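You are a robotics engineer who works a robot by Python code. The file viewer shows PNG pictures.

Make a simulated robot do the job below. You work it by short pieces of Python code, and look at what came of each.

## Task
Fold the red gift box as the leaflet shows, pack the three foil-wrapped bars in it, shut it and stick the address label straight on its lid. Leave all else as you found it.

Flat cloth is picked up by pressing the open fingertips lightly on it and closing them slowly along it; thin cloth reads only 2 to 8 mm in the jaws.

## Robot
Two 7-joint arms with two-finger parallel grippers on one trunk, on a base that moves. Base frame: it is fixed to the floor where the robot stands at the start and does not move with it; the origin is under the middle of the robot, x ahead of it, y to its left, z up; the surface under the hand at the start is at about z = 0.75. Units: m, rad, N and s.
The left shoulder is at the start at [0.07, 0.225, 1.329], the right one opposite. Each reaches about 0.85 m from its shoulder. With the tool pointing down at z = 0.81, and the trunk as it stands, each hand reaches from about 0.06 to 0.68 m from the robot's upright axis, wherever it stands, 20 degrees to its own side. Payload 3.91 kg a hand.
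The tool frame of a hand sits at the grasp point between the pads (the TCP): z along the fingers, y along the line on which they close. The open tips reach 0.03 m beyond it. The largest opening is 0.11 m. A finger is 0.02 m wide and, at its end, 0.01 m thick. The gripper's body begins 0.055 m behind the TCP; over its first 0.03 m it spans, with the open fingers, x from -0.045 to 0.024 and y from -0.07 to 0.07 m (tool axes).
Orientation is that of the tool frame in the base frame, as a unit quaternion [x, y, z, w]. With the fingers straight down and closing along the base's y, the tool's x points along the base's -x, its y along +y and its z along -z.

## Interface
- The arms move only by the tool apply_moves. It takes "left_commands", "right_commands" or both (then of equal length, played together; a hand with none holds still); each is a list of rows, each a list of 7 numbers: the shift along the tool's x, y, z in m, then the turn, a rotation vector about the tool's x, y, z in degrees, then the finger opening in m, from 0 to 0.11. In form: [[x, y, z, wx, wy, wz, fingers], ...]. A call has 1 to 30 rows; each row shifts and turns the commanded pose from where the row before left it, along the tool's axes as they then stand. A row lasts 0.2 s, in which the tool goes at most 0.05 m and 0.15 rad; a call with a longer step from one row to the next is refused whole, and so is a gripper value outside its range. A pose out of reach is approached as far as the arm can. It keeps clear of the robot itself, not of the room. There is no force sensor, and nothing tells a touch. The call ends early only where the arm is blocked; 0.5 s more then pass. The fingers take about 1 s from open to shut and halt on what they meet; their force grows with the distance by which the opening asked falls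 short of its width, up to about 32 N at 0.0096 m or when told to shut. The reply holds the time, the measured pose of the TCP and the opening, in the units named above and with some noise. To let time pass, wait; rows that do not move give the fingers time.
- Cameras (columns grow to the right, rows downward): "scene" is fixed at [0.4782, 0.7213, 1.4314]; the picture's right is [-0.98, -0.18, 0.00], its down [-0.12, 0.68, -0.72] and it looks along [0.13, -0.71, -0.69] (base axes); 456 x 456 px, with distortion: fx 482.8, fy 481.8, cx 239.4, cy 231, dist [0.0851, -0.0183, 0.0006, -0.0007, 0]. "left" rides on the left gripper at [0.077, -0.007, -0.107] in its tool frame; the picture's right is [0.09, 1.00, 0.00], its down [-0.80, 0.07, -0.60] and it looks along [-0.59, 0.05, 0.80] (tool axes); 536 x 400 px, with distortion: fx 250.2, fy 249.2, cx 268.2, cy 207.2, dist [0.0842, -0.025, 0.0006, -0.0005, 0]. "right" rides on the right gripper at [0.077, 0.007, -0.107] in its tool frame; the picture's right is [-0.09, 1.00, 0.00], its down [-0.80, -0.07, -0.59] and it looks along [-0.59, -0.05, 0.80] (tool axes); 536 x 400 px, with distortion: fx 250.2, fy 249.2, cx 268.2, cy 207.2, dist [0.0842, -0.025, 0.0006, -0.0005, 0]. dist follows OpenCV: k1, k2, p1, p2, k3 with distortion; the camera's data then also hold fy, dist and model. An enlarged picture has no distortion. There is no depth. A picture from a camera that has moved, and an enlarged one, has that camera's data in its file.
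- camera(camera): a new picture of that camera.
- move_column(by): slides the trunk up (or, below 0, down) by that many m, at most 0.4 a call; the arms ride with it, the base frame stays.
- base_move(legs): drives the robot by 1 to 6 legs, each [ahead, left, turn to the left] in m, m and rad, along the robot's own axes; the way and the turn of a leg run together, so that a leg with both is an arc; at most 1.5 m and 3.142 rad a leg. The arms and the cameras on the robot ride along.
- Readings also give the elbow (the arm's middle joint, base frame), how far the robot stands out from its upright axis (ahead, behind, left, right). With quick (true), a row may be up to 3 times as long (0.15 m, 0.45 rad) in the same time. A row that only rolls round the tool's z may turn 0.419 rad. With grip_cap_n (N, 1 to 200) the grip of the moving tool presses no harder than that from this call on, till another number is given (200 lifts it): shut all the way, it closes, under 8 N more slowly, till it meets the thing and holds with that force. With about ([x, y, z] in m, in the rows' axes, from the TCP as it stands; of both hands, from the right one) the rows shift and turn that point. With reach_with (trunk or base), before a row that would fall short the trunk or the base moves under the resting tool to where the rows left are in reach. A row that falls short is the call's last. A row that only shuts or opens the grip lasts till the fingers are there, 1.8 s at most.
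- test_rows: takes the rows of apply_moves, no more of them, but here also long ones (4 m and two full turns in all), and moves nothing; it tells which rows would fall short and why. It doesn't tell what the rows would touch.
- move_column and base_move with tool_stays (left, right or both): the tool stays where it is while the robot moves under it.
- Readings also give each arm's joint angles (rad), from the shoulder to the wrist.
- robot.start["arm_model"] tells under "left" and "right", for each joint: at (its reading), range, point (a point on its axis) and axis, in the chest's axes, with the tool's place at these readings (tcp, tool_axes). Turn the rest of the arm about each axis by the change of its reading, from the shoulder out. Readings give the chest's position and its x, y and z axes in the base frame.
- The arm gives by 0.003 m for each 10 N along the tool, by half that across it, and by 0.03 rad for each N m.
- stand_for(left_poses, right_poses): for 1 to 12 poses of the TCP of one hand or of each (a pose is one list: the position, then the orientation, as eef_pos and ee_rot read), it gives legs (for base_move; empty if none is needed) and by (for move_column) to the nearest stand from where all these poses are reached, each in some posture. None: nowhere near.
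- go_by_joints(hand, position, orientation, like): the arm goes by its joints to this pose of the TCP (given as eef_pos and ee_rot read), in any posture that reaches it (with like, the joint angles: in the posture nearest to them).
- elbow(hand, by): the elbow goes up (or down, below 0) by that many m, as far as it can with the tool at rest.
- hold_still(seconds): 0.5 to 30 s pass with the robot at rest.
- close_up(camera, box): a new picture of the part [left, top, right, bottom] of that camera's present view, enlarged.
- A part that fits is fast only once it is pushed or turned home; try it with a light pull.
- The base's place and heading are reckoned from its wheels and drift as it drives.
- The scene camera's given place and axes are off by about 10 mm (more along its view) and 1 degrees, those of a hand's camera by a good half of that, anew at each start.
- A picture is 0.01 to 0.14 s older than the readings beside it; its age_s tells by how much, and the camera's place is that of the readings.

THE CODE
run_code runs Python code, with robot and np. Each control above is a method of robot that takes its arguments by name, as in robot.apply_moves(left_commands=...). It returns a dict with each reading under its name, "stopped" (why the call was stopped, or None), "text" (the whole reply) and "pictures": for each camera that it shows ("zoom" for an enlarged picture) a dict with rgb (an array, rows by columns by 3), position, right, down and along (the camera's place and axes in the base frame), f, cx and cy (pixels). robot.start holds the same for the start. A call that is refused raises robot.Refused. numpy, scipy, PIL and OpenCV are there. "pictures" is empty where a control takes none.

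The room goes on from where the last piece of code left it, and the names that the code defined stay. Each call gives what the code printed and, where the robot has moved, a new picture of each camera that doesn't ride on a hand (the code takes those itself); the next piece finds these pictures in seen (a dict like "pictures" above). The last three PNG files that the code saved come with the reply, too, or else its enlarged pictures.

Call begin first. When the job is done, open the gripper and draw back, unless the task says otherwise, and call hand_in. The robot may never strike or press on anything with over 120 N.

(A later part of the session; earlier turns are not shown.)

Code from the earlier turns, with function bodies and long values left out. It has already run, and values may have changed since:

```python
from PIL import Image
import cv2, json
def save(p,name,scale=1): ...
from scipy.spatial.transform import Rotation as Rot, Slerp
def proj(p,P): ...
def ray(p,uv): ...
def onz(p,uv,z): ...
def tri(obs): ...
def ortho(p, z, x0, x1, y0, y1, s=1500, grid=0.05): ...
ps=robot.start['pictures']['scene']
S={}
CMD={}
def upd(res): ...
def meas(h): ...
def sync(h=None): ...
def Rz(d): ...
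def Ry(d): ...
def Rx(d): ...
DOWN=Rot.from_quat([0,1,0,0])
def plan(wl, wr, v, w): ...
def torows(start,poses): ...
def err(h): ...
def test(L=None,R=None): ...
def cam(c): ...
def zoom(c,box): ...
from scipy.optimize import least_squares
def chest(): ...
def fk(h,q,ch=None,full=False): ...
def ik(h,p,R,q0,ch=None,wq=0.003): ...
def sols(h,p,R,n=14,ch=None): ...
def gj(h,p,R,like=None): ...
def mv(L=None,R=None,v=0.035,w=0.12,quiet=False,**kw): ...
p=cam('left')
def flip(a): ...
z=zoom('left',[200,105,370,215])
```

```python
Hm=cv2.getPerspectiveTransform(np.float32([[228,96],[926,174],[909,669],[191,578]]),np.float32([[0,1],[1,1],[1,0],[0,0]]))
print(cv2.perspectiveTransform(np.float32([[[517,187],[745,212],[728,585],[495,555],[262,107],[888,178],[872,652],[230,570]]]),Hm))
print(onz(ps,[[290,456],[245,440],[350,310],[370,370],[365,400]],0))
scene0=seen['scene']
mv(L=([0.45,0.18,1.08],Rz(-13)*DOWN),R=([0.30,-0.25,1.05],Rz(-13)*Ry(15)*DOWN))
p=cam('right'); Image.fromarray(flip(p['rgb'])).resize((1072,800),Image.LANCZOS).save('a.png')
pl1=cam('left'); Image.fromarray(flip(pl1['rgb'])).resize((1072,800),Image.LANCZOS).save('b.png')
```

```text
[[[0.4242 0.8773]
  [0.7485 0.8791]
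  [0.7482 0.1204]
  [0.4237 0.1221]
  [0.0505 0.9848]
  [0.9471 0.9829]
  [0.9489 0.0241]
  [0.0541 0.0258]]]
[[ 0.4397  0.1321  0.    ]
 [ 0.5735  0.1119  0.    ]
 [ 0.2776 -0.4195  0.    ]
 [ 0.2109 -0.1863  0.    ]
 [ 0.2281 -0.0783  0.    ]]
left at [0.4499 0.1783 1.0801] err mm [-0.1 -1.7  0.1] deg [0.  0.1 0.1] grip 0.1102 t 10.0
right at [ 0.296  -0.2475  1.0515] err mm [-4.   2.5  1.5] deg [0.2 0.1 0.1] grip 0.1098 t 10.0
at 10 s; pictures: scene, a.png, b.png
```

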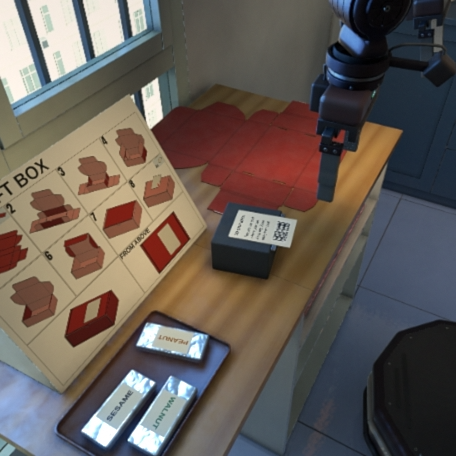

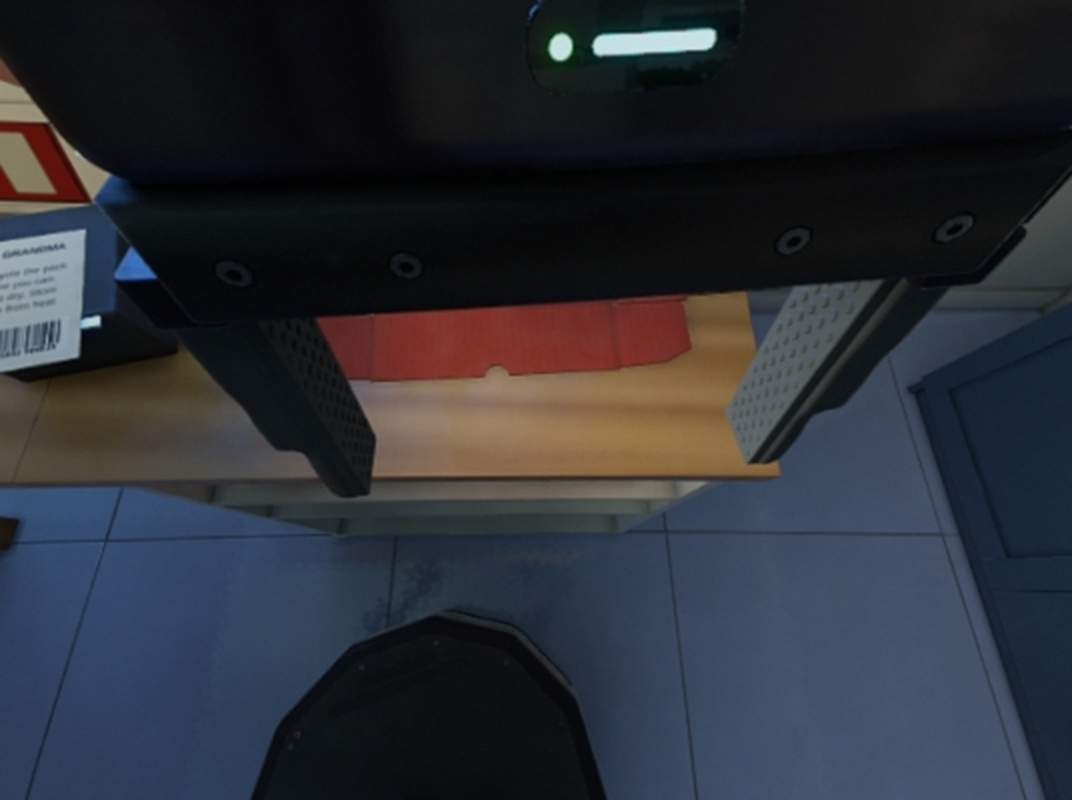

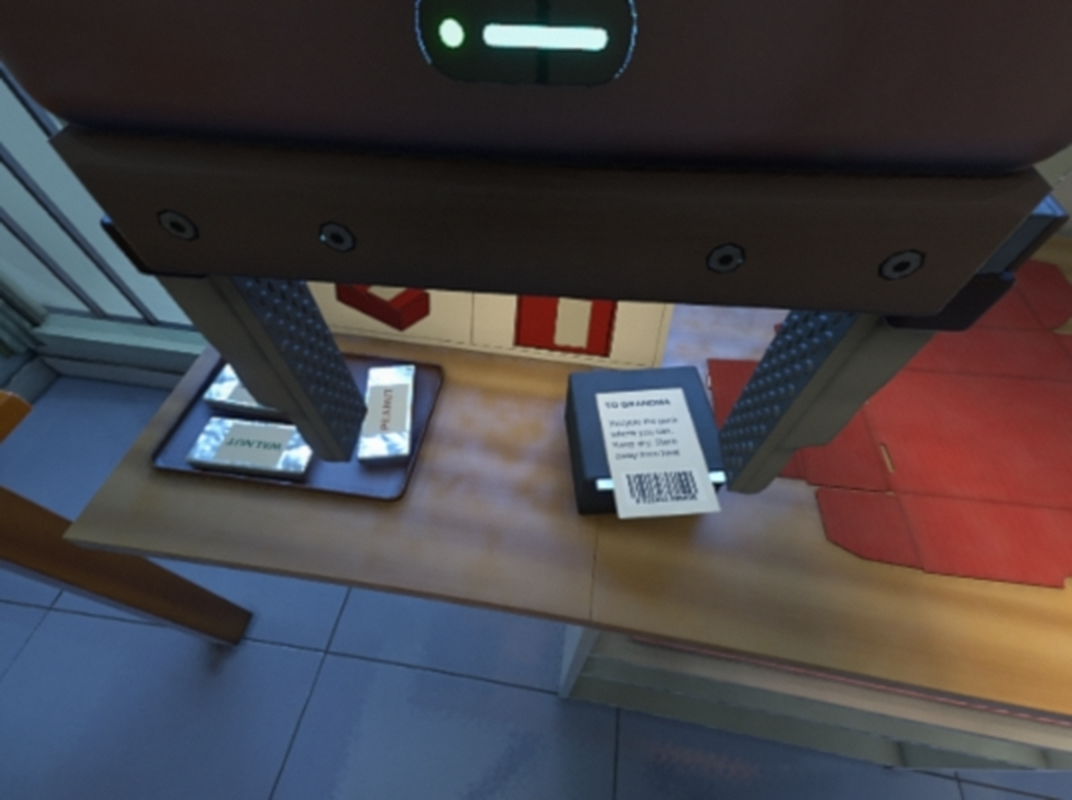

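```python
upd(robot.hold_still(seconds=0.5)); print(err('left'),err('right'))
res=upd(robot.base_move(legs=[[0,0,-0.279],[0.065,-0.11,0]])); print(res['text']); sync()
```

```text
(array([-0.1, -1.7,  0. ]), array([0.013 , 0.1138, 0.1425])) (array([-3.8,  2.5,  1.5]), array([0.1735, 0.1314, 0.1225]))
time_s: 13.3
left_eef_pos: [0.515, -0.0773, 1.0808]
left_ee_rot: [0.25, 0.968, 0.001, -0.002]
left_gripper_width: 0.1102
left_joint angles: [1.778, 0.778, -1.773, 1.909, -1.468, 0.119, 2.47]
left_elbow: [0.4322, 0.2002, 1.3705]
right_eef_pos: [0.2499, -0.4436, 1.0524]
right_ee_rot: [0.248, 0.96, 0.034, -0.128]
right_gripper_width: 0.1098
right_joint angles: [-0.654, 2.283, 0.398, 2.346, -0.963, 0.398, 2.979]
right_elbow: [0.106, -0.6077, 1.4791]
trunk travel left (down, up): [-0.825, 0.115]
robot x, y, heading: [0.0326, -0.1269, -0.279]
stands out: [0.5, 0.265, 0.49, 0.527]
chest position: [0.0373, -0.1262, 1.329]
chest axes: [[0.9607, -0.2776, -0.0042], [0.2776, 0.9607, 0.0011], [0.0037, -0.0022, 1.0]]
at 13 s; pictures: scene
```

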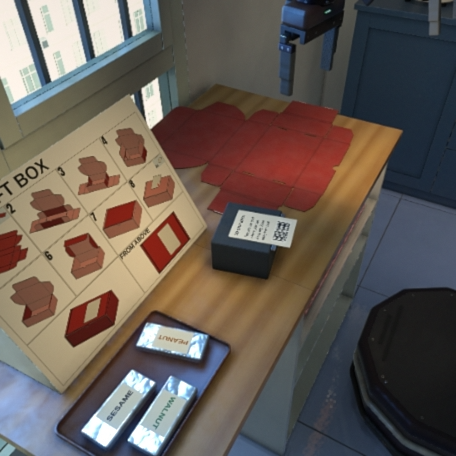

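```python
TY=-16.0
RT=Rz(TY)
def T(u,v,z): return RT.apply([u,v,z])
def toT(P): return RT.inv().apply(P)
print(toT(meas('left')[0]),toT(meas('right')[0]))
for s in sols('right',T(0.55,-0.15,1.0),RT*DOWN): print(round(s[0],2),s[1],s[2])
print()
for s in sols('left',T(0.55,-0.1,0.8),RT*DOWN): print(round(s[0],2),s[1],s[2])
print()
for s in sols('right',T(0.55,-0.15,0.8),RT*DOWN): print(round(s[0],2),s[1],s[2])
test(L=(T(0.45,0.18,1.0),RT*DOWN),R=(T(0.52,-0.15,1.03),RT*DOWN))
```

```text
[0.5164 0.0676 1.0808] [ 0.3625 -0.3575  1.0524]
0.14 [ 1.7365  0.2372 -2.0165  1.5322 -1.1701  0.1766  2.8629] [ 0.304  -0.4907  1.3697]
0.04 [ 1.4981  0.2976 -1.6835  1.4647 -1.4297 -0.0546  2.7357] [ 0.2981 -0.5057  1.3059]

0.32 [ 0.3773 -0.077  -0.4547  1.0687 -0.6504 -1.409   1.0968] [0.2749 0.008  1.0584]
0.31 [ 1.2877 -0.0282 -2.1713  0.9858 -0.9246  0.0634  2.6958] [ 0.4283 -0.0292  1.2348]
0.29 [ 0.305  -0.1142 -0.4456  1.1327 -0.2661 -1.4522  0.7243] [0.2524 0.0031 1.0512]
0.28 [ 0.9665  0.0709 -1.4661  0.8681 -1.1878 -0.4804  2.2424] [0.4013 0.0061 1.1601]
0.24 [ 0.2744 -0.162  -0.4641  1.1408  0.1547 -1.4565  0.3374] [ 0.2394 -0.0082  1.0504]
0.22 [ 0.2732 -0.177  -0.4669  1.1335  0.2559 -1.4527  0.2438] [ 0.2376 -0.0123  1.0512]
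0.21 [ 0.2735 -0.1924 -0.468   1.1241  0.3503 -1.4469  0.1555] [ 0.2361 -0.0166  1.0521]
0.03 [ 0.3262 -0.3714 -0.3385  0.9728  0.9587 -1.3014 -0.4899] [ 0.2326 -0.0664  1.0727]
0.03 [ 0.3262 -0.3714 -0.3388  0.9725  0.9585 -1.3013 -0.4892] [ 0.2326 -0.0664  1.0727]

0.36 [ 0.3431 -0.0386 -0.3946  1.1237 -0.6996 -1.4209  1.0771] [ 0.1559 -0.3729  1.0536]
0.34 [ 1.2961  0.0653 -2.1526  1.062  -0.9182  0.0288  2.6577] [ 0.3112 -0.4408  1.2373]
0.32 [ 0.2687 -0.0789 -0.3887  1.1916 -0.2933 -1.4652  0.6847] [ 0.139  -0.3556  1.0465]
0.29 [ 0.9833  0.162  -1.5075  0.9584 -1.1797 -0.4402  2.2573] [ 0.2691 -0.4555  1.1646]
0.28 [ 0.2405 -0.1223 -0.4143  1.203   0.1229 -1.4709  0.3063] [ 0.1345 -0.3404  1.0455]
0.27 [ 0.2396 -0.1342 -0.4191  1.1979  0.2139 -1.4686  0.2233] [ 0.1351 -0.3368  1.046 ]
0.25 [ 0.2405 -0.1512 -0.4239  1.1881  0.3314 -1.4631  0.1152] [ 0.1365 -0.3319  1.0469]
0.03 [ 0.3165 -0.3714 -0.2584  1.0091  1.0591 -1.2754 -0.6696] [ 0.1693 -0.2786  1.0715]
0.03 [ 0.3165 -0.3714 -0.2582  1.0093  1.0593 -1.2755 -0.6702] [ 0.1693 -0.2786  1.0715]
right hand would fall short: row 1 (row 1: joint 1, 7 at its end (1 is at the shoulder); short by 0.165 m and 0.209 rad; another posture of the arm reaches the last pose; with reach_with the robot looks for a place from which the rows are in reach)
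at 13 s; pictures: scene
```

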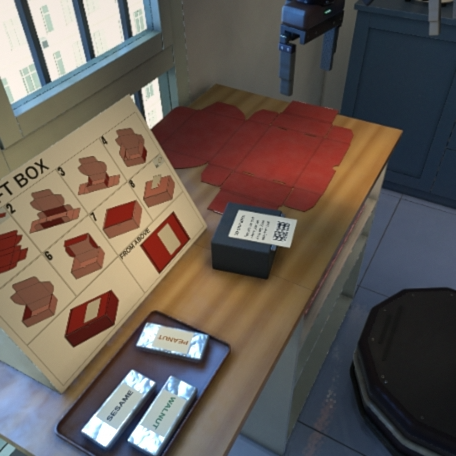

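```python
res=upd(robot.move_column(by=0.08)); sync()
QLOW=[0.3,0.1,-0.3,1.6,-0.3,-1.6,0.6]
for s in sols('left',T(0.42,0.22,1.0),RT*DOWN)[:4]: print(round(s[0],2),s[1],s[2])
gj('left',T(0.42,0.22,1.0),RT*DOWN,like=QLOW)
gj('right',T(0.50,-0.2,1.0),RT*DOWN,like=QLOW)
p=cam('right'); Image.fromarray(flip(p['rgb'])).resize((1072,800),Image.LANCZOS).save('a.png')
```

```text
0.25 [ 1.0838  1.3095 -1.5385  1.9874 -1.2114 -0.2861  2.196 ] [0.3233 0.3243 1.3637]
0.19 [ 0.8232  1.2979 -1.2388  1.9779 -1.2758 -0.3246  2.1705] [0.3146 0.3259 1.3459]
0.16 [-0.2368 -0.0001  0.2609  2.0711  0.2184 -1.8483 -0.4628] [0.1137 0.0936 1.1124]
0.15 [-0.2438  0.0527  0.2084  2.0659  0.3612 -1.8547 -0.5367] [0.1162 0.1083 1.1134]
Traceback (most recent call last):
  File "code12", line 5, in <module>
    gj('left',T(0.42,0.22,1.0),RT*DOWN,like=QLOW)
    ~~^^^^^^^^^^^^^^^^^^^^^^^^^^^^^^^^^^^^^^^^^^^
  File "code6", line 5, in gj
    res=upd(robot.go_by_joints(**a)); globals()['last']=res
            ~~~~~~~~~~~~~~~~~~^^^^^
Refused: it found no way there; nothing moved
at 15 s; pictures: scene
```

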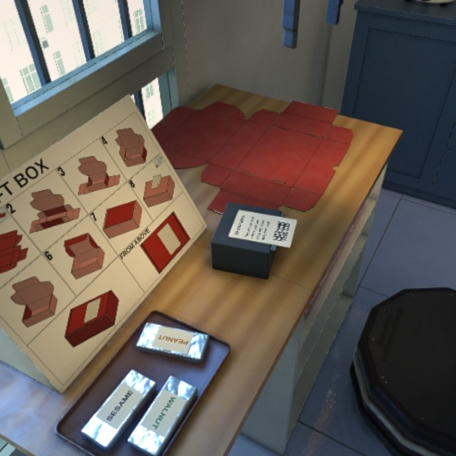

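```python
QOUT=[1.08,1.2,-1.54,1.9,-1.2,-0.29,2.2]
def trygj(h,p,R,likes):
    for q in likes:
        try:
            gj(h,p,R,like=q); return True
        except robot.Refused as e: print('refused',e)
    return False
trygj('left',T(0.42,0.22,1.0),RT*DOWN,[QOUT,None])
trygj('right',T(0.50,-0.2,1.0),RT*DOWN,[QLOW,QOUT,None])
p=cam('right'); Image.fromarray(flip(p['rgb'])).resize((1072,800),Image.LANCZOS).save('a.png')
```

```text
left gj None [-0.7701  1.8901  1.    ] [ 0.      0.     -0.0981] [1.07, 1.326, -1.517, 2.007, -1.216, -0.286, 2.196] [0.3195, 0.3255, 1.3654]
refused it found no way there; nothing moved
right gj None [-0.3034  0.071  -0.6   ] [ 0.0319  0.2269 -0.325 ] [1.407, 0.476, -1.84, 1.677, -1.239, -0.18, 2.763] [0.2633, -0.5513, 1.3606]
at 22 s; pictures: scene, a.png
```

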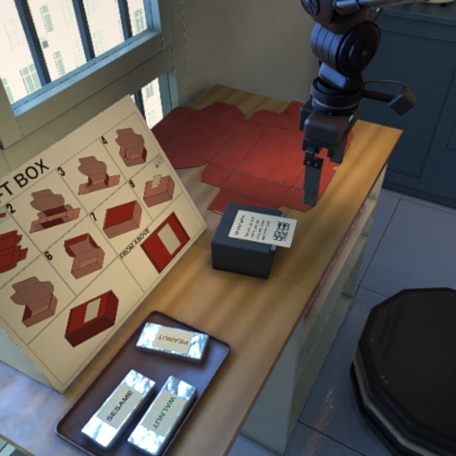

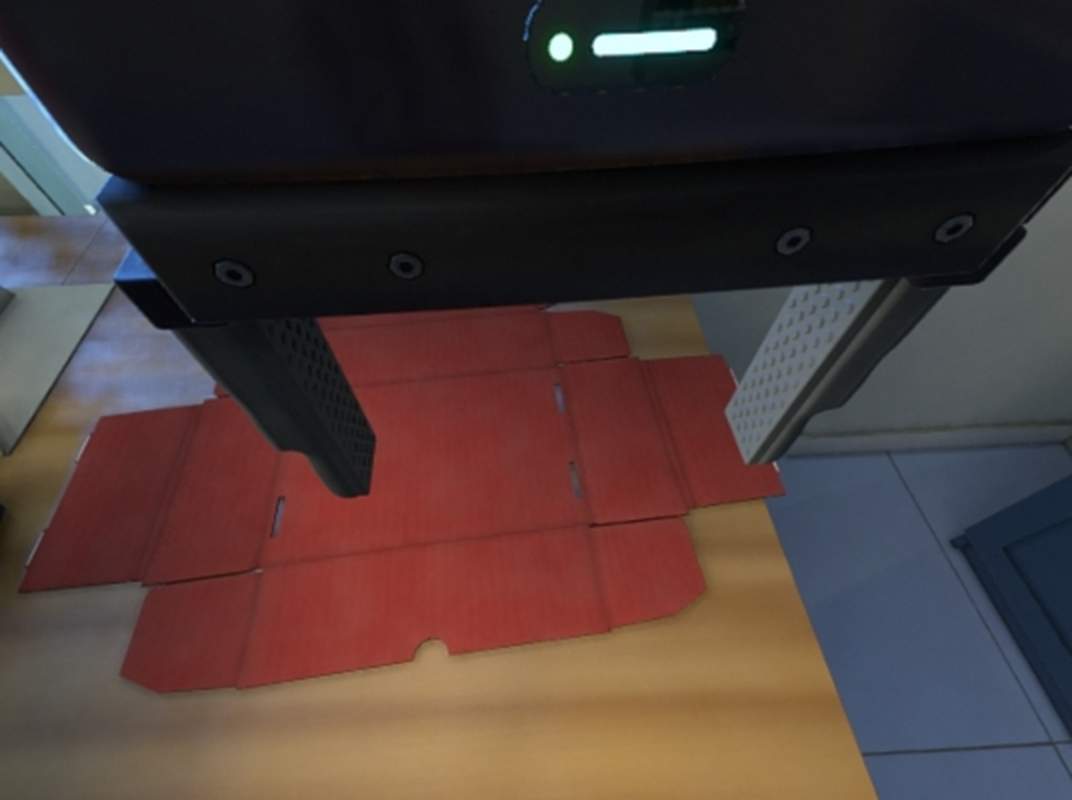

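```python
def shot(h,box=None):
    res=robot.camera(camera=h) if box is None else robot.close_up(camera=h,box=[int(round(b)) for b in box])
    p=dict(res['pictures'][h if box is None else 'zoom']); p['cam']=h
    return p
res=robot.camera(camera='right'); print(res.keys())
views={'right':[],'left':[]}
def survey(h,poses):
    for P,Rr in poses:
        ok=mv(**{('L' if h=='left' else 'R'):(P,Rr)})
        upd(robot.hold_still(seconds=0.5))
        p=shot(h); p['tp'],p['tR']=meas(h); views[h].append(p); print(S[h+'_joint angles'])
survey('right',[(T(0.50,-0.15,1.0),RT*DOWN),(T(0.52,-0.1,0.92),RT*Rz(25)*DOWN),(T(0.52,-0.2,0.92),RT*Rz(50)*DOWN),(T(0.58,-0.22,0.95),RT*Ry(-12)*DOWN),(T(0.66,-0.15,1.02),RT*Ry(-5)*DOWN),(T(0.55,-0.08,0.9),RT*Ry(12)*DOWN)])
ims=[flip(p['rgb']) for p in views['right']]
Image.fromarray(np.vstack([np.hstack(ims[:3]),np.hstack(ims[3:6])])).save('a.png')
```

```text
dict_keys(['stopped', 'text', 'taken', 'pictures'])
right at [ 0.4388 -0.2816  1.0002] err mm [-0.5  0.4  0.2] deg [ 0.1  0.2 -0.3] grip 0.1098 t 22.7
[1.384, 0.325, -1.808, 1.585, -1.272, -0.18, 2.827]
right at [ 0.4722 -0.2395  0.9199] err mm [-0.1 -0.  -0.1] deg [ 0.   0.  -0.2] grip 0.1098 t 25.1
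[1.295, 0.066, -1.967, 1.21, -1.089, -0.122, 2.307]
right at [ 0.4458 -0.3358  0.9209] err mm [ 1.1 -0.2  0.9] deg [-0.1 -0.   0.1] grip 0.1098 t 26.9
[1.4, 0.321, -2.107, 1.442, -0.967, -0.094, 1.834]
right at [ 0.497  -0.3723  0.9507] err mm [ 0.1 -1.   0.7] deg [-0.   0.2 -0.2] grip 0.1098 t 29.5
[1.36, 0.447, -1.936, 1.463, -0.979, -0.319, 2.56]
right at [ 0.5932 -0.3248  1.0221] err mm [0.1 1.3 2.1] deg [ 0.1  0.1 -0.1] grip 0.1098 t 31.2
[1.45, 0.079, -1.834, 0.904, -1.222, 0.005, 2.426]
right at [ 0.5099 -0.226   0.8995] err mm [ 3.3  2.5 -0.5] deg [-0.1 -0.  -0.2] grip 0.1098 t 33.3
[1.155, -0.326, -2.014, 0.354, -1.244, 0.272, 2.342]
at 34 s; pictures: scene, a.png
```

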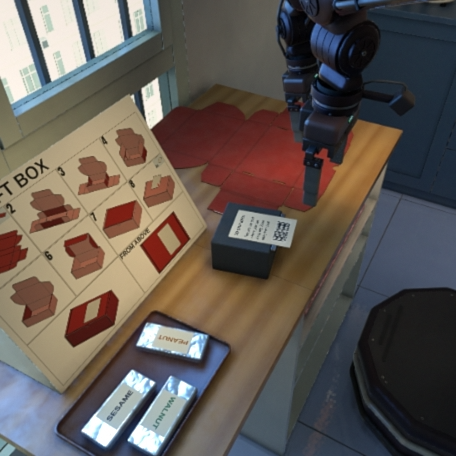

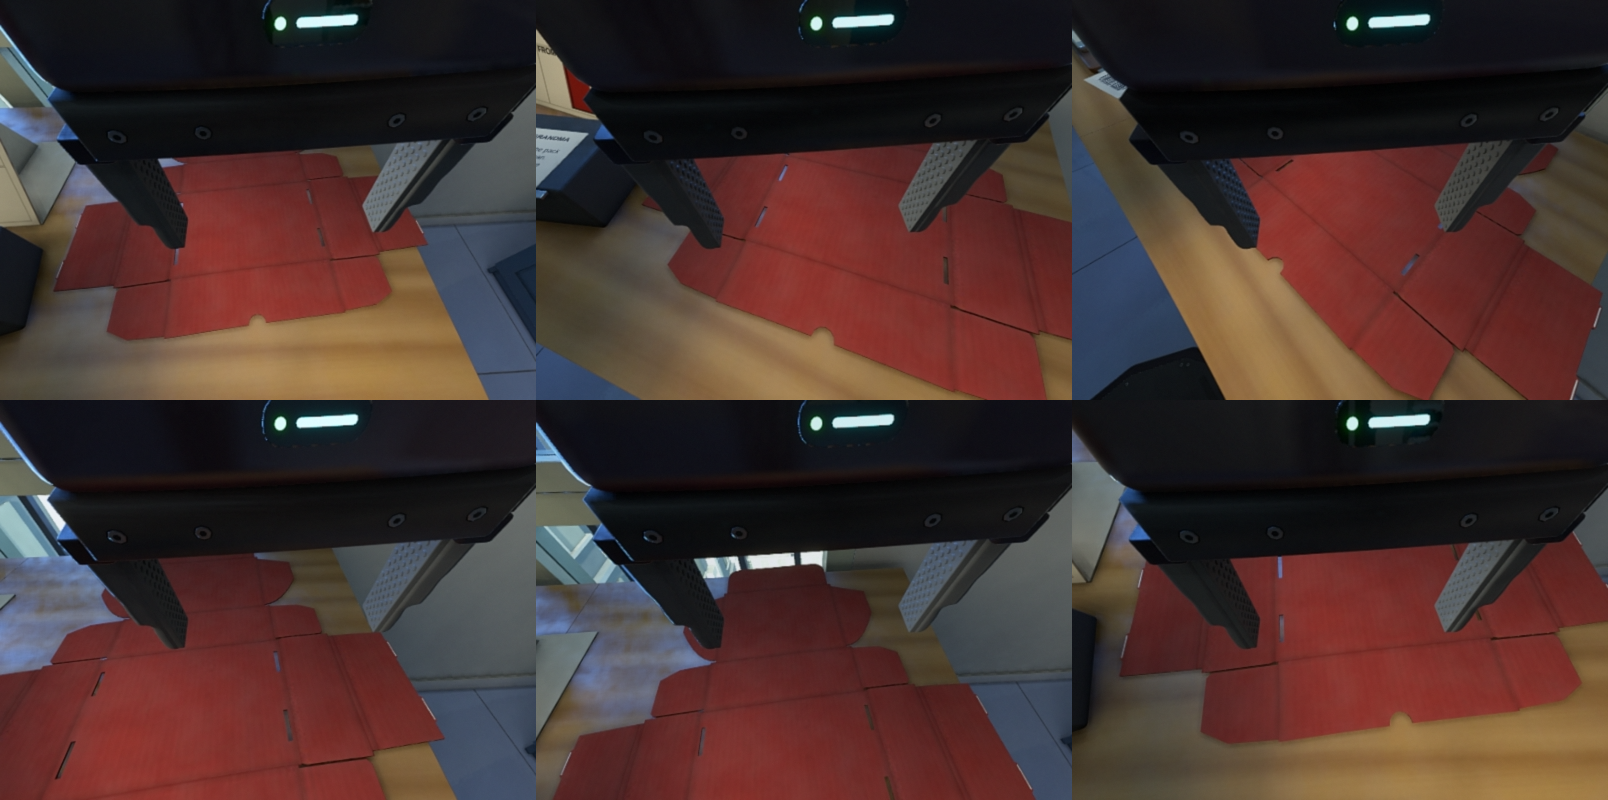

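```python
def orthoF(p,F,z,x0,x1,y0,y1,s=1500,grid=0.05):
    H=int(round((x1-x0)*s));W=int(round((y1-y0)*s))
    X,Y=np.meshgrid(x1-(np.arange(H)+.5)/s,y1-(np.arange(W)+.5)/s,indexing='ij')
    P=F(np.stack([X.ravel(),Y.ravel(),np.full(X.size,z)],1))
    uv=proj(p,P).astype(np.float32).reshape(H,W,2)
    im=np.ascontiguousarray(cv2.remap(p['rgb'],uv[...,0],uv[...,1],cv2.INTER_CUBIC))
    if grid:
        for x in np.arange(np.ceil(x0/grid)*grid,x1,grid):
            v=int((x1-x)*s); cv2.putText(im,'%.2f'%x,(2,v+4),0,0.4,(255,255,0),1)
            for y in np.arange(np.ceil(y0/grid)*grid,y1,grid):
                u=int((y1-y)*s); cv2.drawMarker(im,(u,v),(0,255,255),cv2.MARKER_CROSS,5,1)
        for y in np.arange(np.ceil(y0/grid)*grid,y1,grid):
            u=int((y1-y)*s); cv2.putText(im,'%.2f'%y,(u-16,12),0,0.4,(255,255,0),1)
    return im
FT=lambda P: RT.apply(P)
ims=[orthoF(p,FT,0.752,0.38,1.05,-0.45,0.2,s=800) for p in views['right']]
Image.fromarray(np.vstack([np.hstack(ims[:3]),np.hstack(ims[3:6])])).save('a.png')
```

```text
at 34 s; pictures: a.png
```

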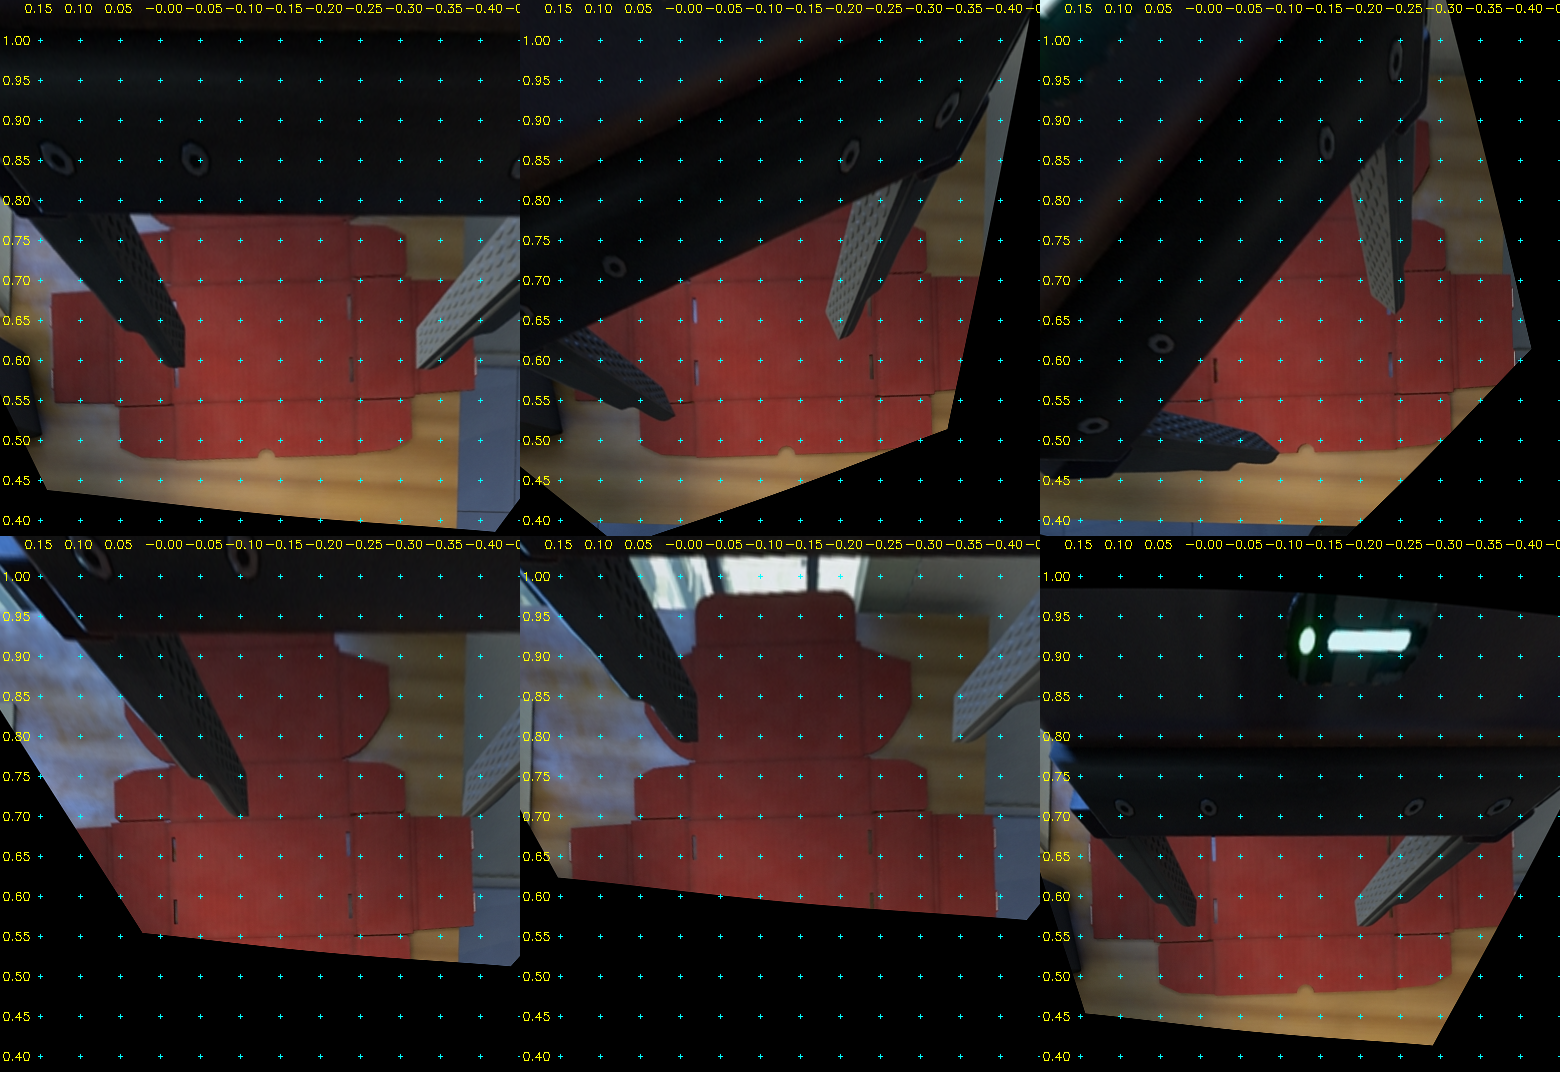

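```python
sync()
mv(R=[(T(0.52,-0.2,0.98),RT*DOWN),(T(0.48,-0.42,1.02),RT*DOWN)])
res=upd(robot.move_column(by=-0.06)); sync()
survey('left',[(T(0.48,0.10,1.0),RT*DOWN),(T(0.50,-0.08,0.98),RT*DOWN),(T(0.52,-0.12,0.9),RT*Rz(-25)*DOWN),(T(0.52,-0.06,0.92),RT*Rz(-50)*DOWN),(T(0.58,-0.05,0.95),RT*Ry(-12)*DOWN),(T(0.55,-0.13,0.88),RT*Ry(8)*DOWN)])
ims=[flip(p['rgb']) for p in views['left']]
Image.fromarray(np.vstack([np.hstack(ims[:3]),np.hstack(ims[3:6])])).save('a.png')
```

```text
right at [ 0.3464 -0.5401  1.0182] err mm [ 0.8 -4.1 -1.8] deg [0.1 0.2 0.4] grip 0.1098 t 36.8
left at [ 0.4883 -0.0378  0.9988] err mm [-0.7 -1.6 -1.2] deg [ 0.1 -0.   0.1] grip 0.1102 t 40.2
[1.464, 0.913, -1.721, 1.963, -1.377, -0.15, 2.613]
left at [ 0.4584 -0.2156  0.9805] err mm [-0.2 -0.9  0.5] deg [ 0.1 -0.   0.1] grip 0.1102 t 42.5
[1.485, 0.311, -1.794, 1.648, -1.326, -0.105, 2.906]
left at [ 0.464  -0.2602  0.9   ] err mm [-2.8 -1.5 -0. ] deg [ 0.2 -0.1 -0.1] grip 0.1102 t 45.0
[1.405, 0.091, -1.957, 1.337, -1.147, -0.075, 2.398]
left at [ 0.4827 -0.2015  0.9191] err mm [-0.6 -0.5 -0.9] deg [-0.3  0.  -0.2] grip 0.1102 t 46.8
[1.518, 0.269, -2.044, 1.538, -1.079, -0.037, 1.969]
left at [ 0.5433 -0.2093  0.9503] err mm [-0.4 -1.4  0.3] deg [0.1 0.4 0. ] grip 0.1102 t 49.2
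[1.468, 0.349, -1.873, 1.511, -1.145, -0.267, 2.719]
left at [ 0.4915 -0.2776  0.8816] err mm [-1.4 -1.   1.6] deg [ 0.   0.1 -0.2] grip 0.1102 t 51.1
[1.3, -0.059, -1.897, 0.902, -1.236, 0.087, 2.566]
at 52 s; pictures: scene, a.png
```

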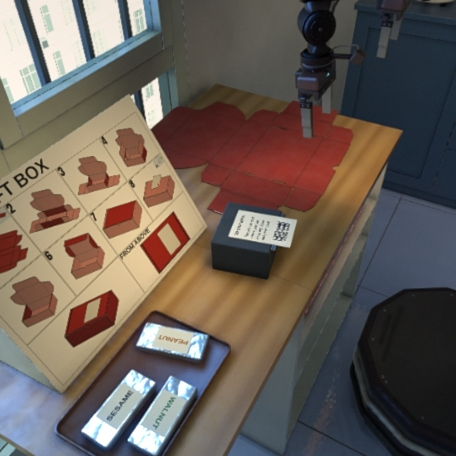

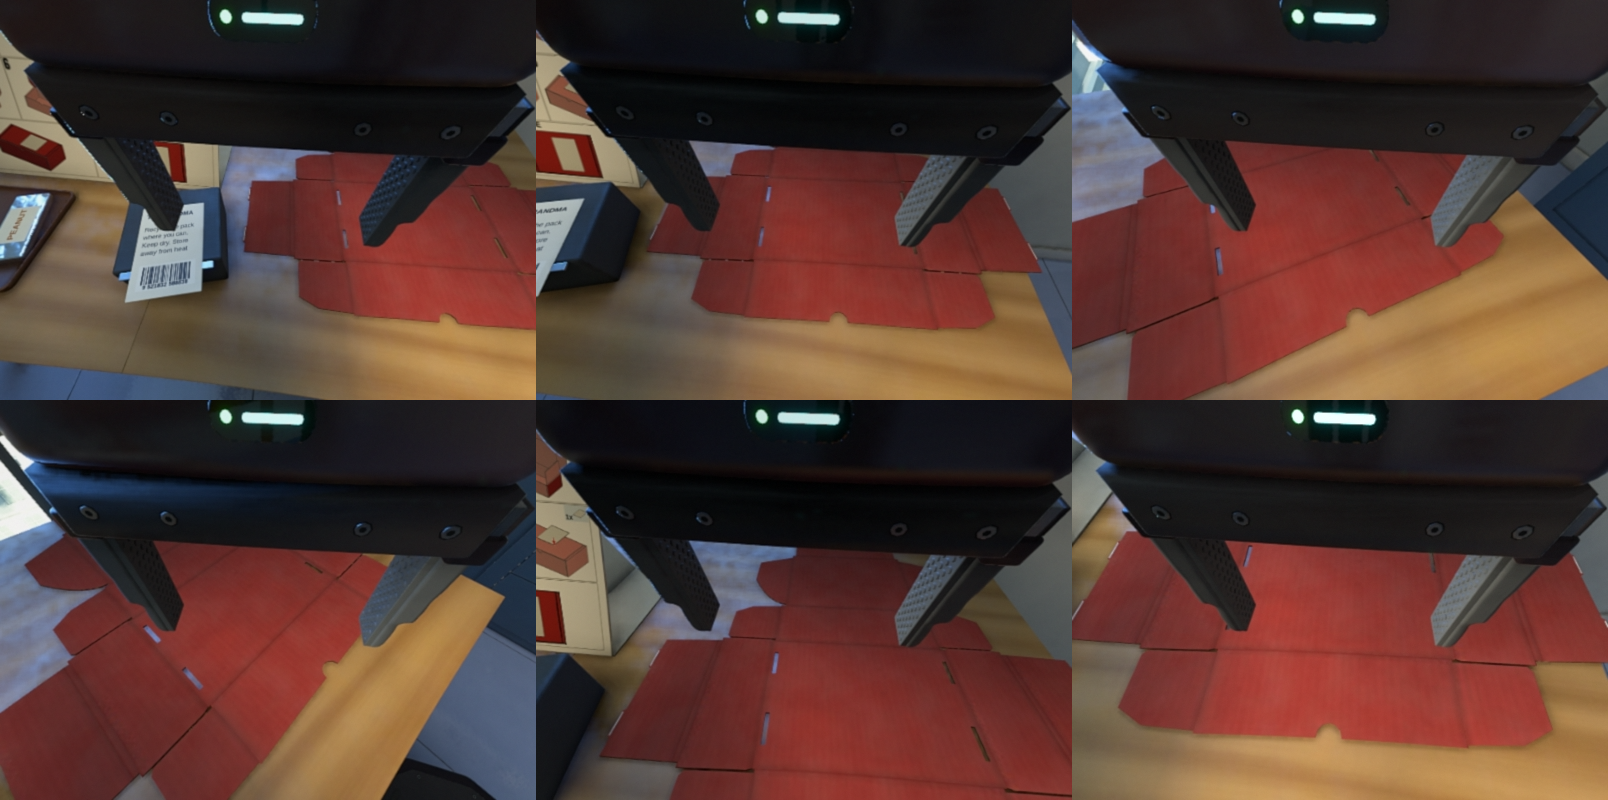

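```python
feat={'notch':(0.484,-0.134),'eFL':(0.4875,0.05),'eFR':(0.5025,-0.314),'iLF':(0.5475,0.1325),'iLB':(0.6825,0.135),'iRF':(0.565,-0.394),'iRB':(0.702,-0.388),
'bFL':(0.545,-0.0225),'bFR':(0.5525,-0.244),'bBR':(0.704,-0.239),'bBL':(0.695,-0.016),'sRF':(0.589,-0.24),'sRB':(0.666,-0.236),'sLF':(0.581,-0.019),'sLB':(0.658,-0.017),
'oLF':(0.543,0.053),'oRF':(0.558,-0.314),'oRB':(0.707,-0.307),'oLB':(0.691,0.058),'eBL':(0.745,0.058),'eBR':(0.757,-0.305),'hL':(0.764,-0.014),'hR':(0.772,-0.233)}
def gmask(h):
    st=np.stack([p['rgb'].astype(float) for p in views[h]]); 
    m=np.zeros((400,536),np.uint8)
    if h=='right':
        polys=[[(0,0),(536,0),(536,135),(490,145),(420,210),(385,238),(358,212),(385,150),(170,168),(192,215),(190,254),(160,252),(55,165),(0,60)]]
    else:
        polys=[[(0,0),(536,0),(536,130),(500,172),(420,230),(380,252),(355,248),(355,215),(380,160),(155,148),(188,205),(182,236),(155,236),(65,140),(0,60)]]
    for q in polys: cv2.fillPoly(m,[np.int32(q)],255)
    return flip(m)
GM={h:gmask(h) for h in views}
def redness(im):
    f=im.astype(np.float32)+4; return np.log(f[...,1]/f[...,0])+0.25*np.log(f.sum(-1))
def patch(p,h,c,half,z=0.752,s=2500):
    a=orthoF(p,FT,z,c[0]-half,c[0]+half,c[1]-half,c[1]+half,s=s,grid=0)
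    q=dict(p); q['rgb']=255-GM[h]
    m=orthoF(q,FT,z,c[0]-half,c[0]+half,c[1]-half,c[1]+half,s=s,grid=0)
    return redness(a),(m>200).mean()
obs=[]
allv=[(h,i,p) for h in views for i,p in enumerate(views[h])]
for n,c in feat.items():
    hw=0.02 if n[0]=='s' else 0.013
    cand=[(np.linalg.norm(p['position']-T(*c,0.752)),k) for k,(h,i,p) in enumerate(allv) if patch(p,h,c,hw+0.006)[1]>0.999]
    if len(cand)<3: print(n,'few'); continue
    cand.sort(); k0=cand[0][1]
    t,_=patch(allv[k0][2],allv[k0][0],c,hw)
    for d,k in cand:
        h,i,p=allv[k]; a,_=patch(p,h,c,hw+0.01)
        r_=cv2.matchTemplate(a,t,cv2.TM_CCOEFF_NORMED); _,mx,_,loc=cv2.minMaxLoc(r_)
        if mx>0.7 and 0<loc[0]<50 and 0<loc[1]<50:
            P=T(c[0]-(loc[1]-25)/2500,c[1]-(loc[0]-25)/2500,0.752); obs.append((n,k,proj(p,P)[0]))
names=sorted(set(o[0] for o in obs)); print(len(obs),len(names))
def corr(p,d):
    q=dict(p); M=np.array([p['right'],p['down'],p['along']]).T
    q['position']=np.asarray(p['position'])+M@d[:3]
    M2=M@Rot.from_rotvec(d[3:6]).as_matrix(); q['right'],q['down'],q['along']=M2.T
    return q
def resid(x):
    d={'right':x[:6],'left':x[6:12]}; X=x[12:].reshape(-1,3)
    cv=[corr(p,d[h]) for h,i,p in allv]
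    r=[(proj(cv[k],X[names.index(n)])[0]-uv)/0.6 for n,k,uv in obs]
    return np.r_[np.concatenate(r),x[:12]/np.tile([.005]*3+[.01]*3,2)]
x0=np.r_[np.zeros(12),np.concatenate([T(*feat[n],0.752) for n in names])]
s=least_squares(resid,x0,loss='soft_l1',x_scale=0.001)
print('rms',np.sqrt(np.mean(resid(x0)[:-12]**2))*.6,np.sqrt(np.mean(s.fun[:-12]**2))*.6,np.median(abs(s.fun[:-12]))*.6)
CAL={'right':s.x[:6],'left':s.x[6:12]}; print(CAL)
for n,X in zip(names,s.x[12:].reshape(-1,3)): print(n,toT(X),sum(o[0]==n for o in obs))
FX=dict(zip(names,s.x[12:].reshape(-1,3)))
```

```text
iLB few
iRF few
iRB few
hL few
hR few
89 18
rms 3.3103175361189616 0.38482014649883894 0.22403800625131964
{'right': array([0.0055, 0.0015, 0.0032, 0.0034, 0.005 , 0.0026]), 'left': array([ 0.0017, -0.0013,  0.0009, -0.0026, -0.006 ,  0.002 ])}
bBL [ 0.6952 -0.0174  0.7517] 3
bBR [ 0.71   -0.2334  0.7472] 2
bFL [ 0.5471 -0.0159  0.7498] 5
bFR [ 0.549  -0.2371  0.7498] 6
eBL [0.7463 0.0571 0.7497] 4
eBR [ 0.7553 -0.2987  0.7469] 3
eFL [0.4899 0.0567 0.7498] 6
eFR [ 0.5014 -0.3135  0.7508] 3
iLF [0.5496 0.1381 0.752 ] 5
notch [ 0.484  -0.1331  0.7478] 9
oLB [0.6928 0.0572 0.7496] 6
oLF [0.5455 0.0602 0.7493] 7
oRB [ 0.7046 -0.3006  0.7475] 5
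oRF [ 0.5547 -0.3075  0.7491] 7
sLB [ 0.6612 -0.0166  0.7468] 4
sLF [ 0.582  -0.0191  0.7494] 5
sRB [ 0.6727 -0.2304  0.7459] 4
sRF [ 0.5867 -0.2333  0.7479] 5
at 52 s; pictures: none, as the robot has not moved
```

```python
CAL['scene']=np.zeros(6)
def shot(h,box=None):
    res=robot.camera(camera=h) if box is None else robot.close_up(camera=h,box=[int(round(b)) for b in box])
    p=dict(res['pictures'][h if box is None else 'zoom']); p['cam']=h; p['raw']=dict(p)
    if h!='scene': p['tp'],p['tR']=meas(h)
    return corr(p,CAL[h])
LASTP={}
def look(h,P,size,base=None):
    b=base or shot(h); u,v=proj(b,P)[0]; H,W=b['rgb'].shape[:2]
    w=size; hh=size*H/W
    l_=min(max(0,u-w/2),W-w); t_=min(max(0,v-hh/2),H-hh)
    return shot(h,[l_,t_,l_+w,t_+hh])
def disp(p): return p['rgb'] if p['cam']=='scene' else flip(p['rgb'])
def sheet(ps,name,cols=2,scale=1,gamma=0.8):
    ims=[(disp(p) if isinstance(p,dict) else p) for p in ps]
    H=max(i.shape[0] for i in ims);W=max(i.shape[1] for i in ims)
    rows=int(np.ceil(len(ims)/cols)); out=np.zeros((rows*H,cols*W,3),np.uint8)
    for k,i in enumerate(ims): out[k//cols*H:k//cols*H+i.shape[0],k%cols*W:k%cols*W+i.shape[1]]=i
    out=(255*(out/255.)**gamma).astype(np.uint8)
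    im=Image.fromarray(out)
    if scale!=1: im=im.resize((int(im.width*scale),int(im.height*scale)),Image.LANCZOS)
    im.save(name)
b=shot('left'); bs=shot('scene')
tp,tR=meas('left')
sheet([look('left',FX[n],90,b) for n in('notch','eFL','iLF','sLB','oRF','eFR')],'a.png',3)
sheet([look('scene',X,76,bs) for X in (tp,FX['eFL'],T(0.66,0.13,0.75),T(0.85,0.03,0.75),FX['notch'],T(0.63,-0.37,0.75))],'b.png',3)
```

```text
at 52 s; pictures: a.png, b.png
```

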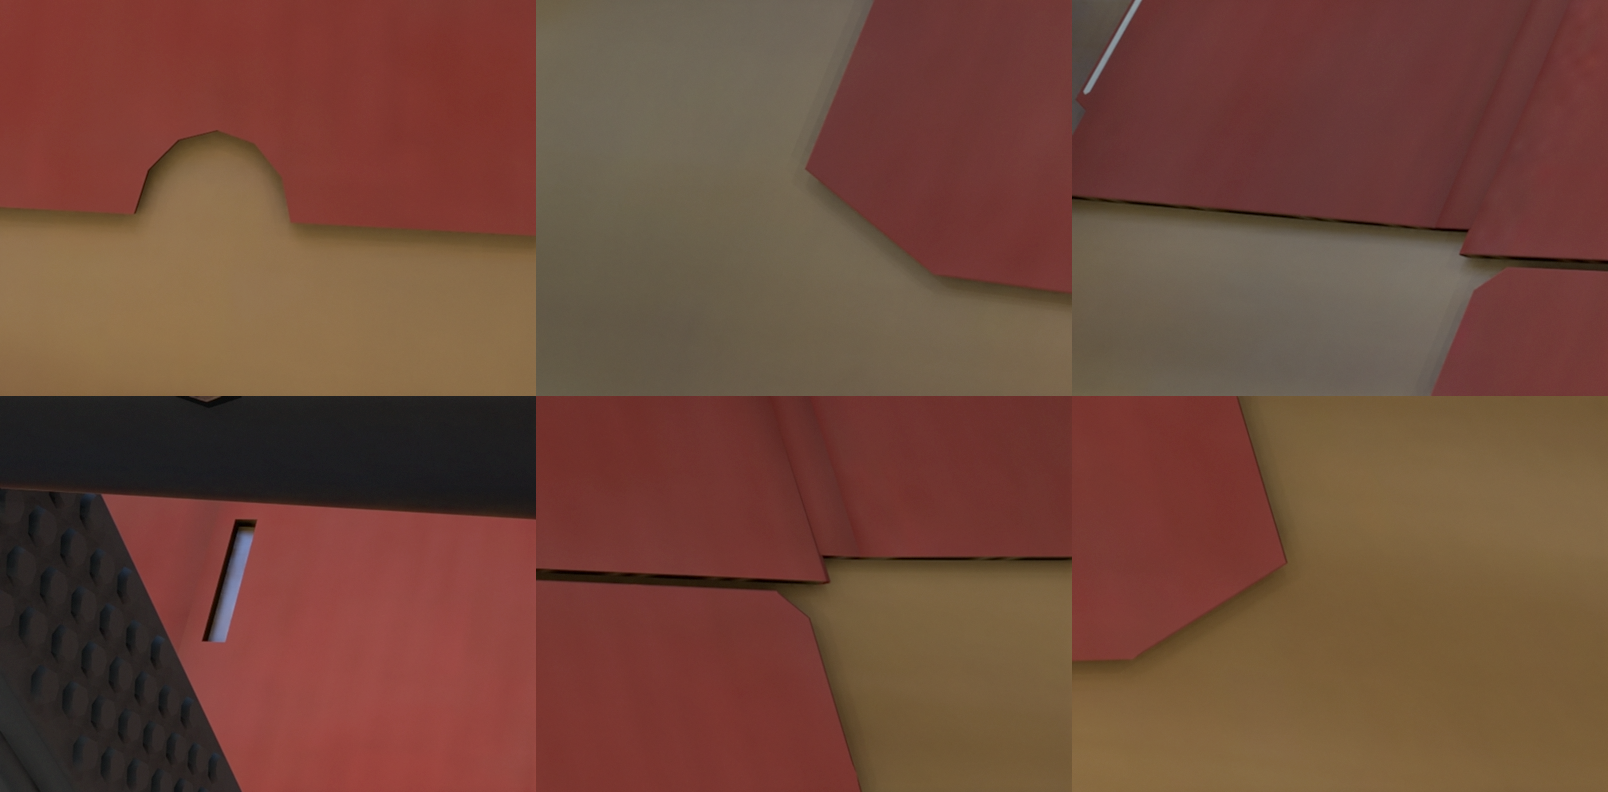

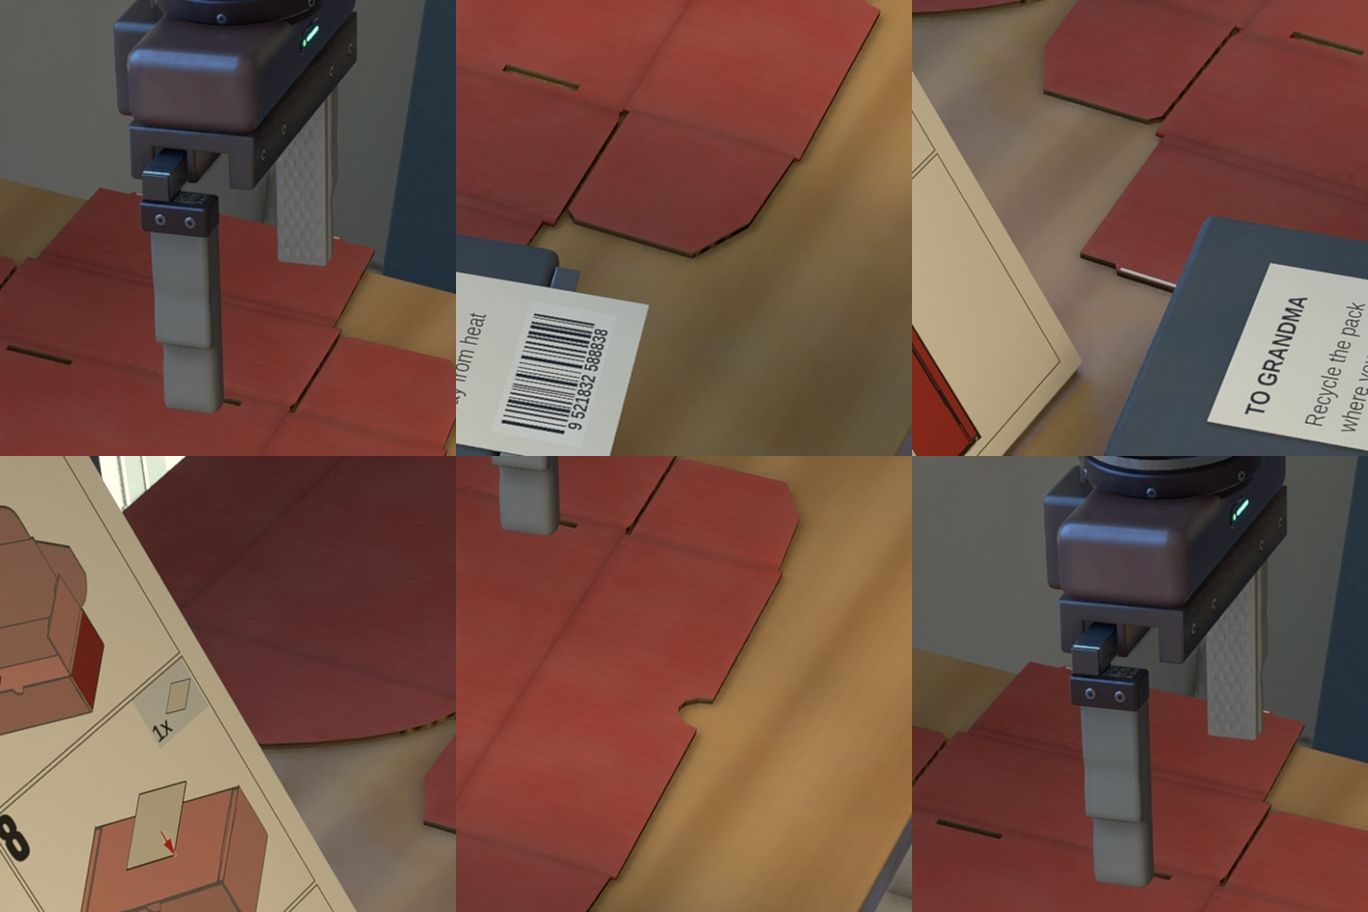

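```python
BOX={'c':T(0.626,-0.127,0)[:2],'yaw':TY+1.8}
def B(x,y=None,z=None):
    P=np.array(x,float) if y is None else np.array([x,y,z],float)
    return Rz(BOX['yaw']).apply(P)+np.r_[BOX['c'],0]
def toB(P): return Rz(BOX['yaw']).inv().apply(np.asarray(P)-np.r_[BOX['c'],0])
def RB(): return Rz(BOX['yaw'])
def tiles(h,nx=3,ny=2):
    out=[]
    for j in range(ny):
        for i in range(nx):
            w=536/nx; hh=w*400/536
            out.append(shot(h,[i*w,j*hh*0.9,(i+1)*w,j*hh*0.9+hh]))
    return out
def mosaic(ts,full,h,F,z,x0,x1,y0,y1,s,acc=None):
    q=dict(full); q['rgb']=255-GM[h]; m=orthoF(q,F,z,x0,x1,y0,y1,s,0)>200
    if acc is None: acc=np.zeros(m.shape+(3,),np.uint8)
    for t in ts:
        a=orthoF(t,F,z,x0,x1,y0,y1,s,0); q=dict(t); q['rgb']=np.full(t['rgb'].shape[:2],255,np.uint8)
        mm=(orthoF(q,F,z,x0,x1,y0,y1,s,0)>250)&m&(acc.sum(-1)==0); acc[mm]=a[mm]
    return acc
def gridon(im,x0,x1,y0,y1,s,grid=0.05):
    im=im.copy()
    for x in np.arange(np.ceil(x0/grid)*grid,x1,grid):
        v=int(round((x1-x)*s)); cv2.putText(im,'%.2f'%x,(2,v+4),0,0.4,(255,255,0),1)
        for y in np.arange(np.ceil(y0/grid)*grid,y1,grid):
            u=int(round((y1-y)*s)); cv2.drawMarker(im,(u,v),(0,255,255),cv2.MARKER_CROSS,5,1)
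    for y in np.arange(np.ceil(y0/grid)*grid,y1,grid):
        u=int(round((y1-y)*s)); cv2.putText(im,'%.2f'%y,(u-16,12),0,0.4,(255,255,0),1)
    return im
ext=(-0.16,0.38,-0.29,0.29); acc=None; sets=[]
for P,Rr in [(T(0.57,-0.13,0.93),RT*Ry(5)*DOWN),(T(0.66,-0.11,0.95),RT*Ry(-8)*DOWN),(T(0.56,-0.04,0.98),RT*Ry(-8)*DOWN)]:
    mv(L=(P,Rr)); upd(robot.hold_still(seconds=0.5))
    sets.append((tiles('left'),shot('left')))
for ts,f in sets: acc=mosaic(ts,f,'left',B,0.749,*ext,2000,acc)
blank0=acc
Image.fromarray((255*(gridon(acc,*ext,2000)/255.)**0.7).astype(np.uint8)).save('a.png')
```

```text
left at [ 0.5104 -0.282   0.9298] err mm [-1.7  0.1 -0.2] deg [-0.1 -0.  -0.2] grip 0.1102 t 52.5
left at [ 0.6023 -0.2887  0.9475] err mm [-1.8 -1.  -2.5] deg [ 0.   0.1 -0.2] grip 0.1102 t 54.4
left at [ 0.525  -0.1939  0.9805] err mm [-2.3 -1.1  0.5] deg [-0.   0.1 -0.1] grip 0.1102 t 56.3
at 57 s; pictures: scene, a.png
```

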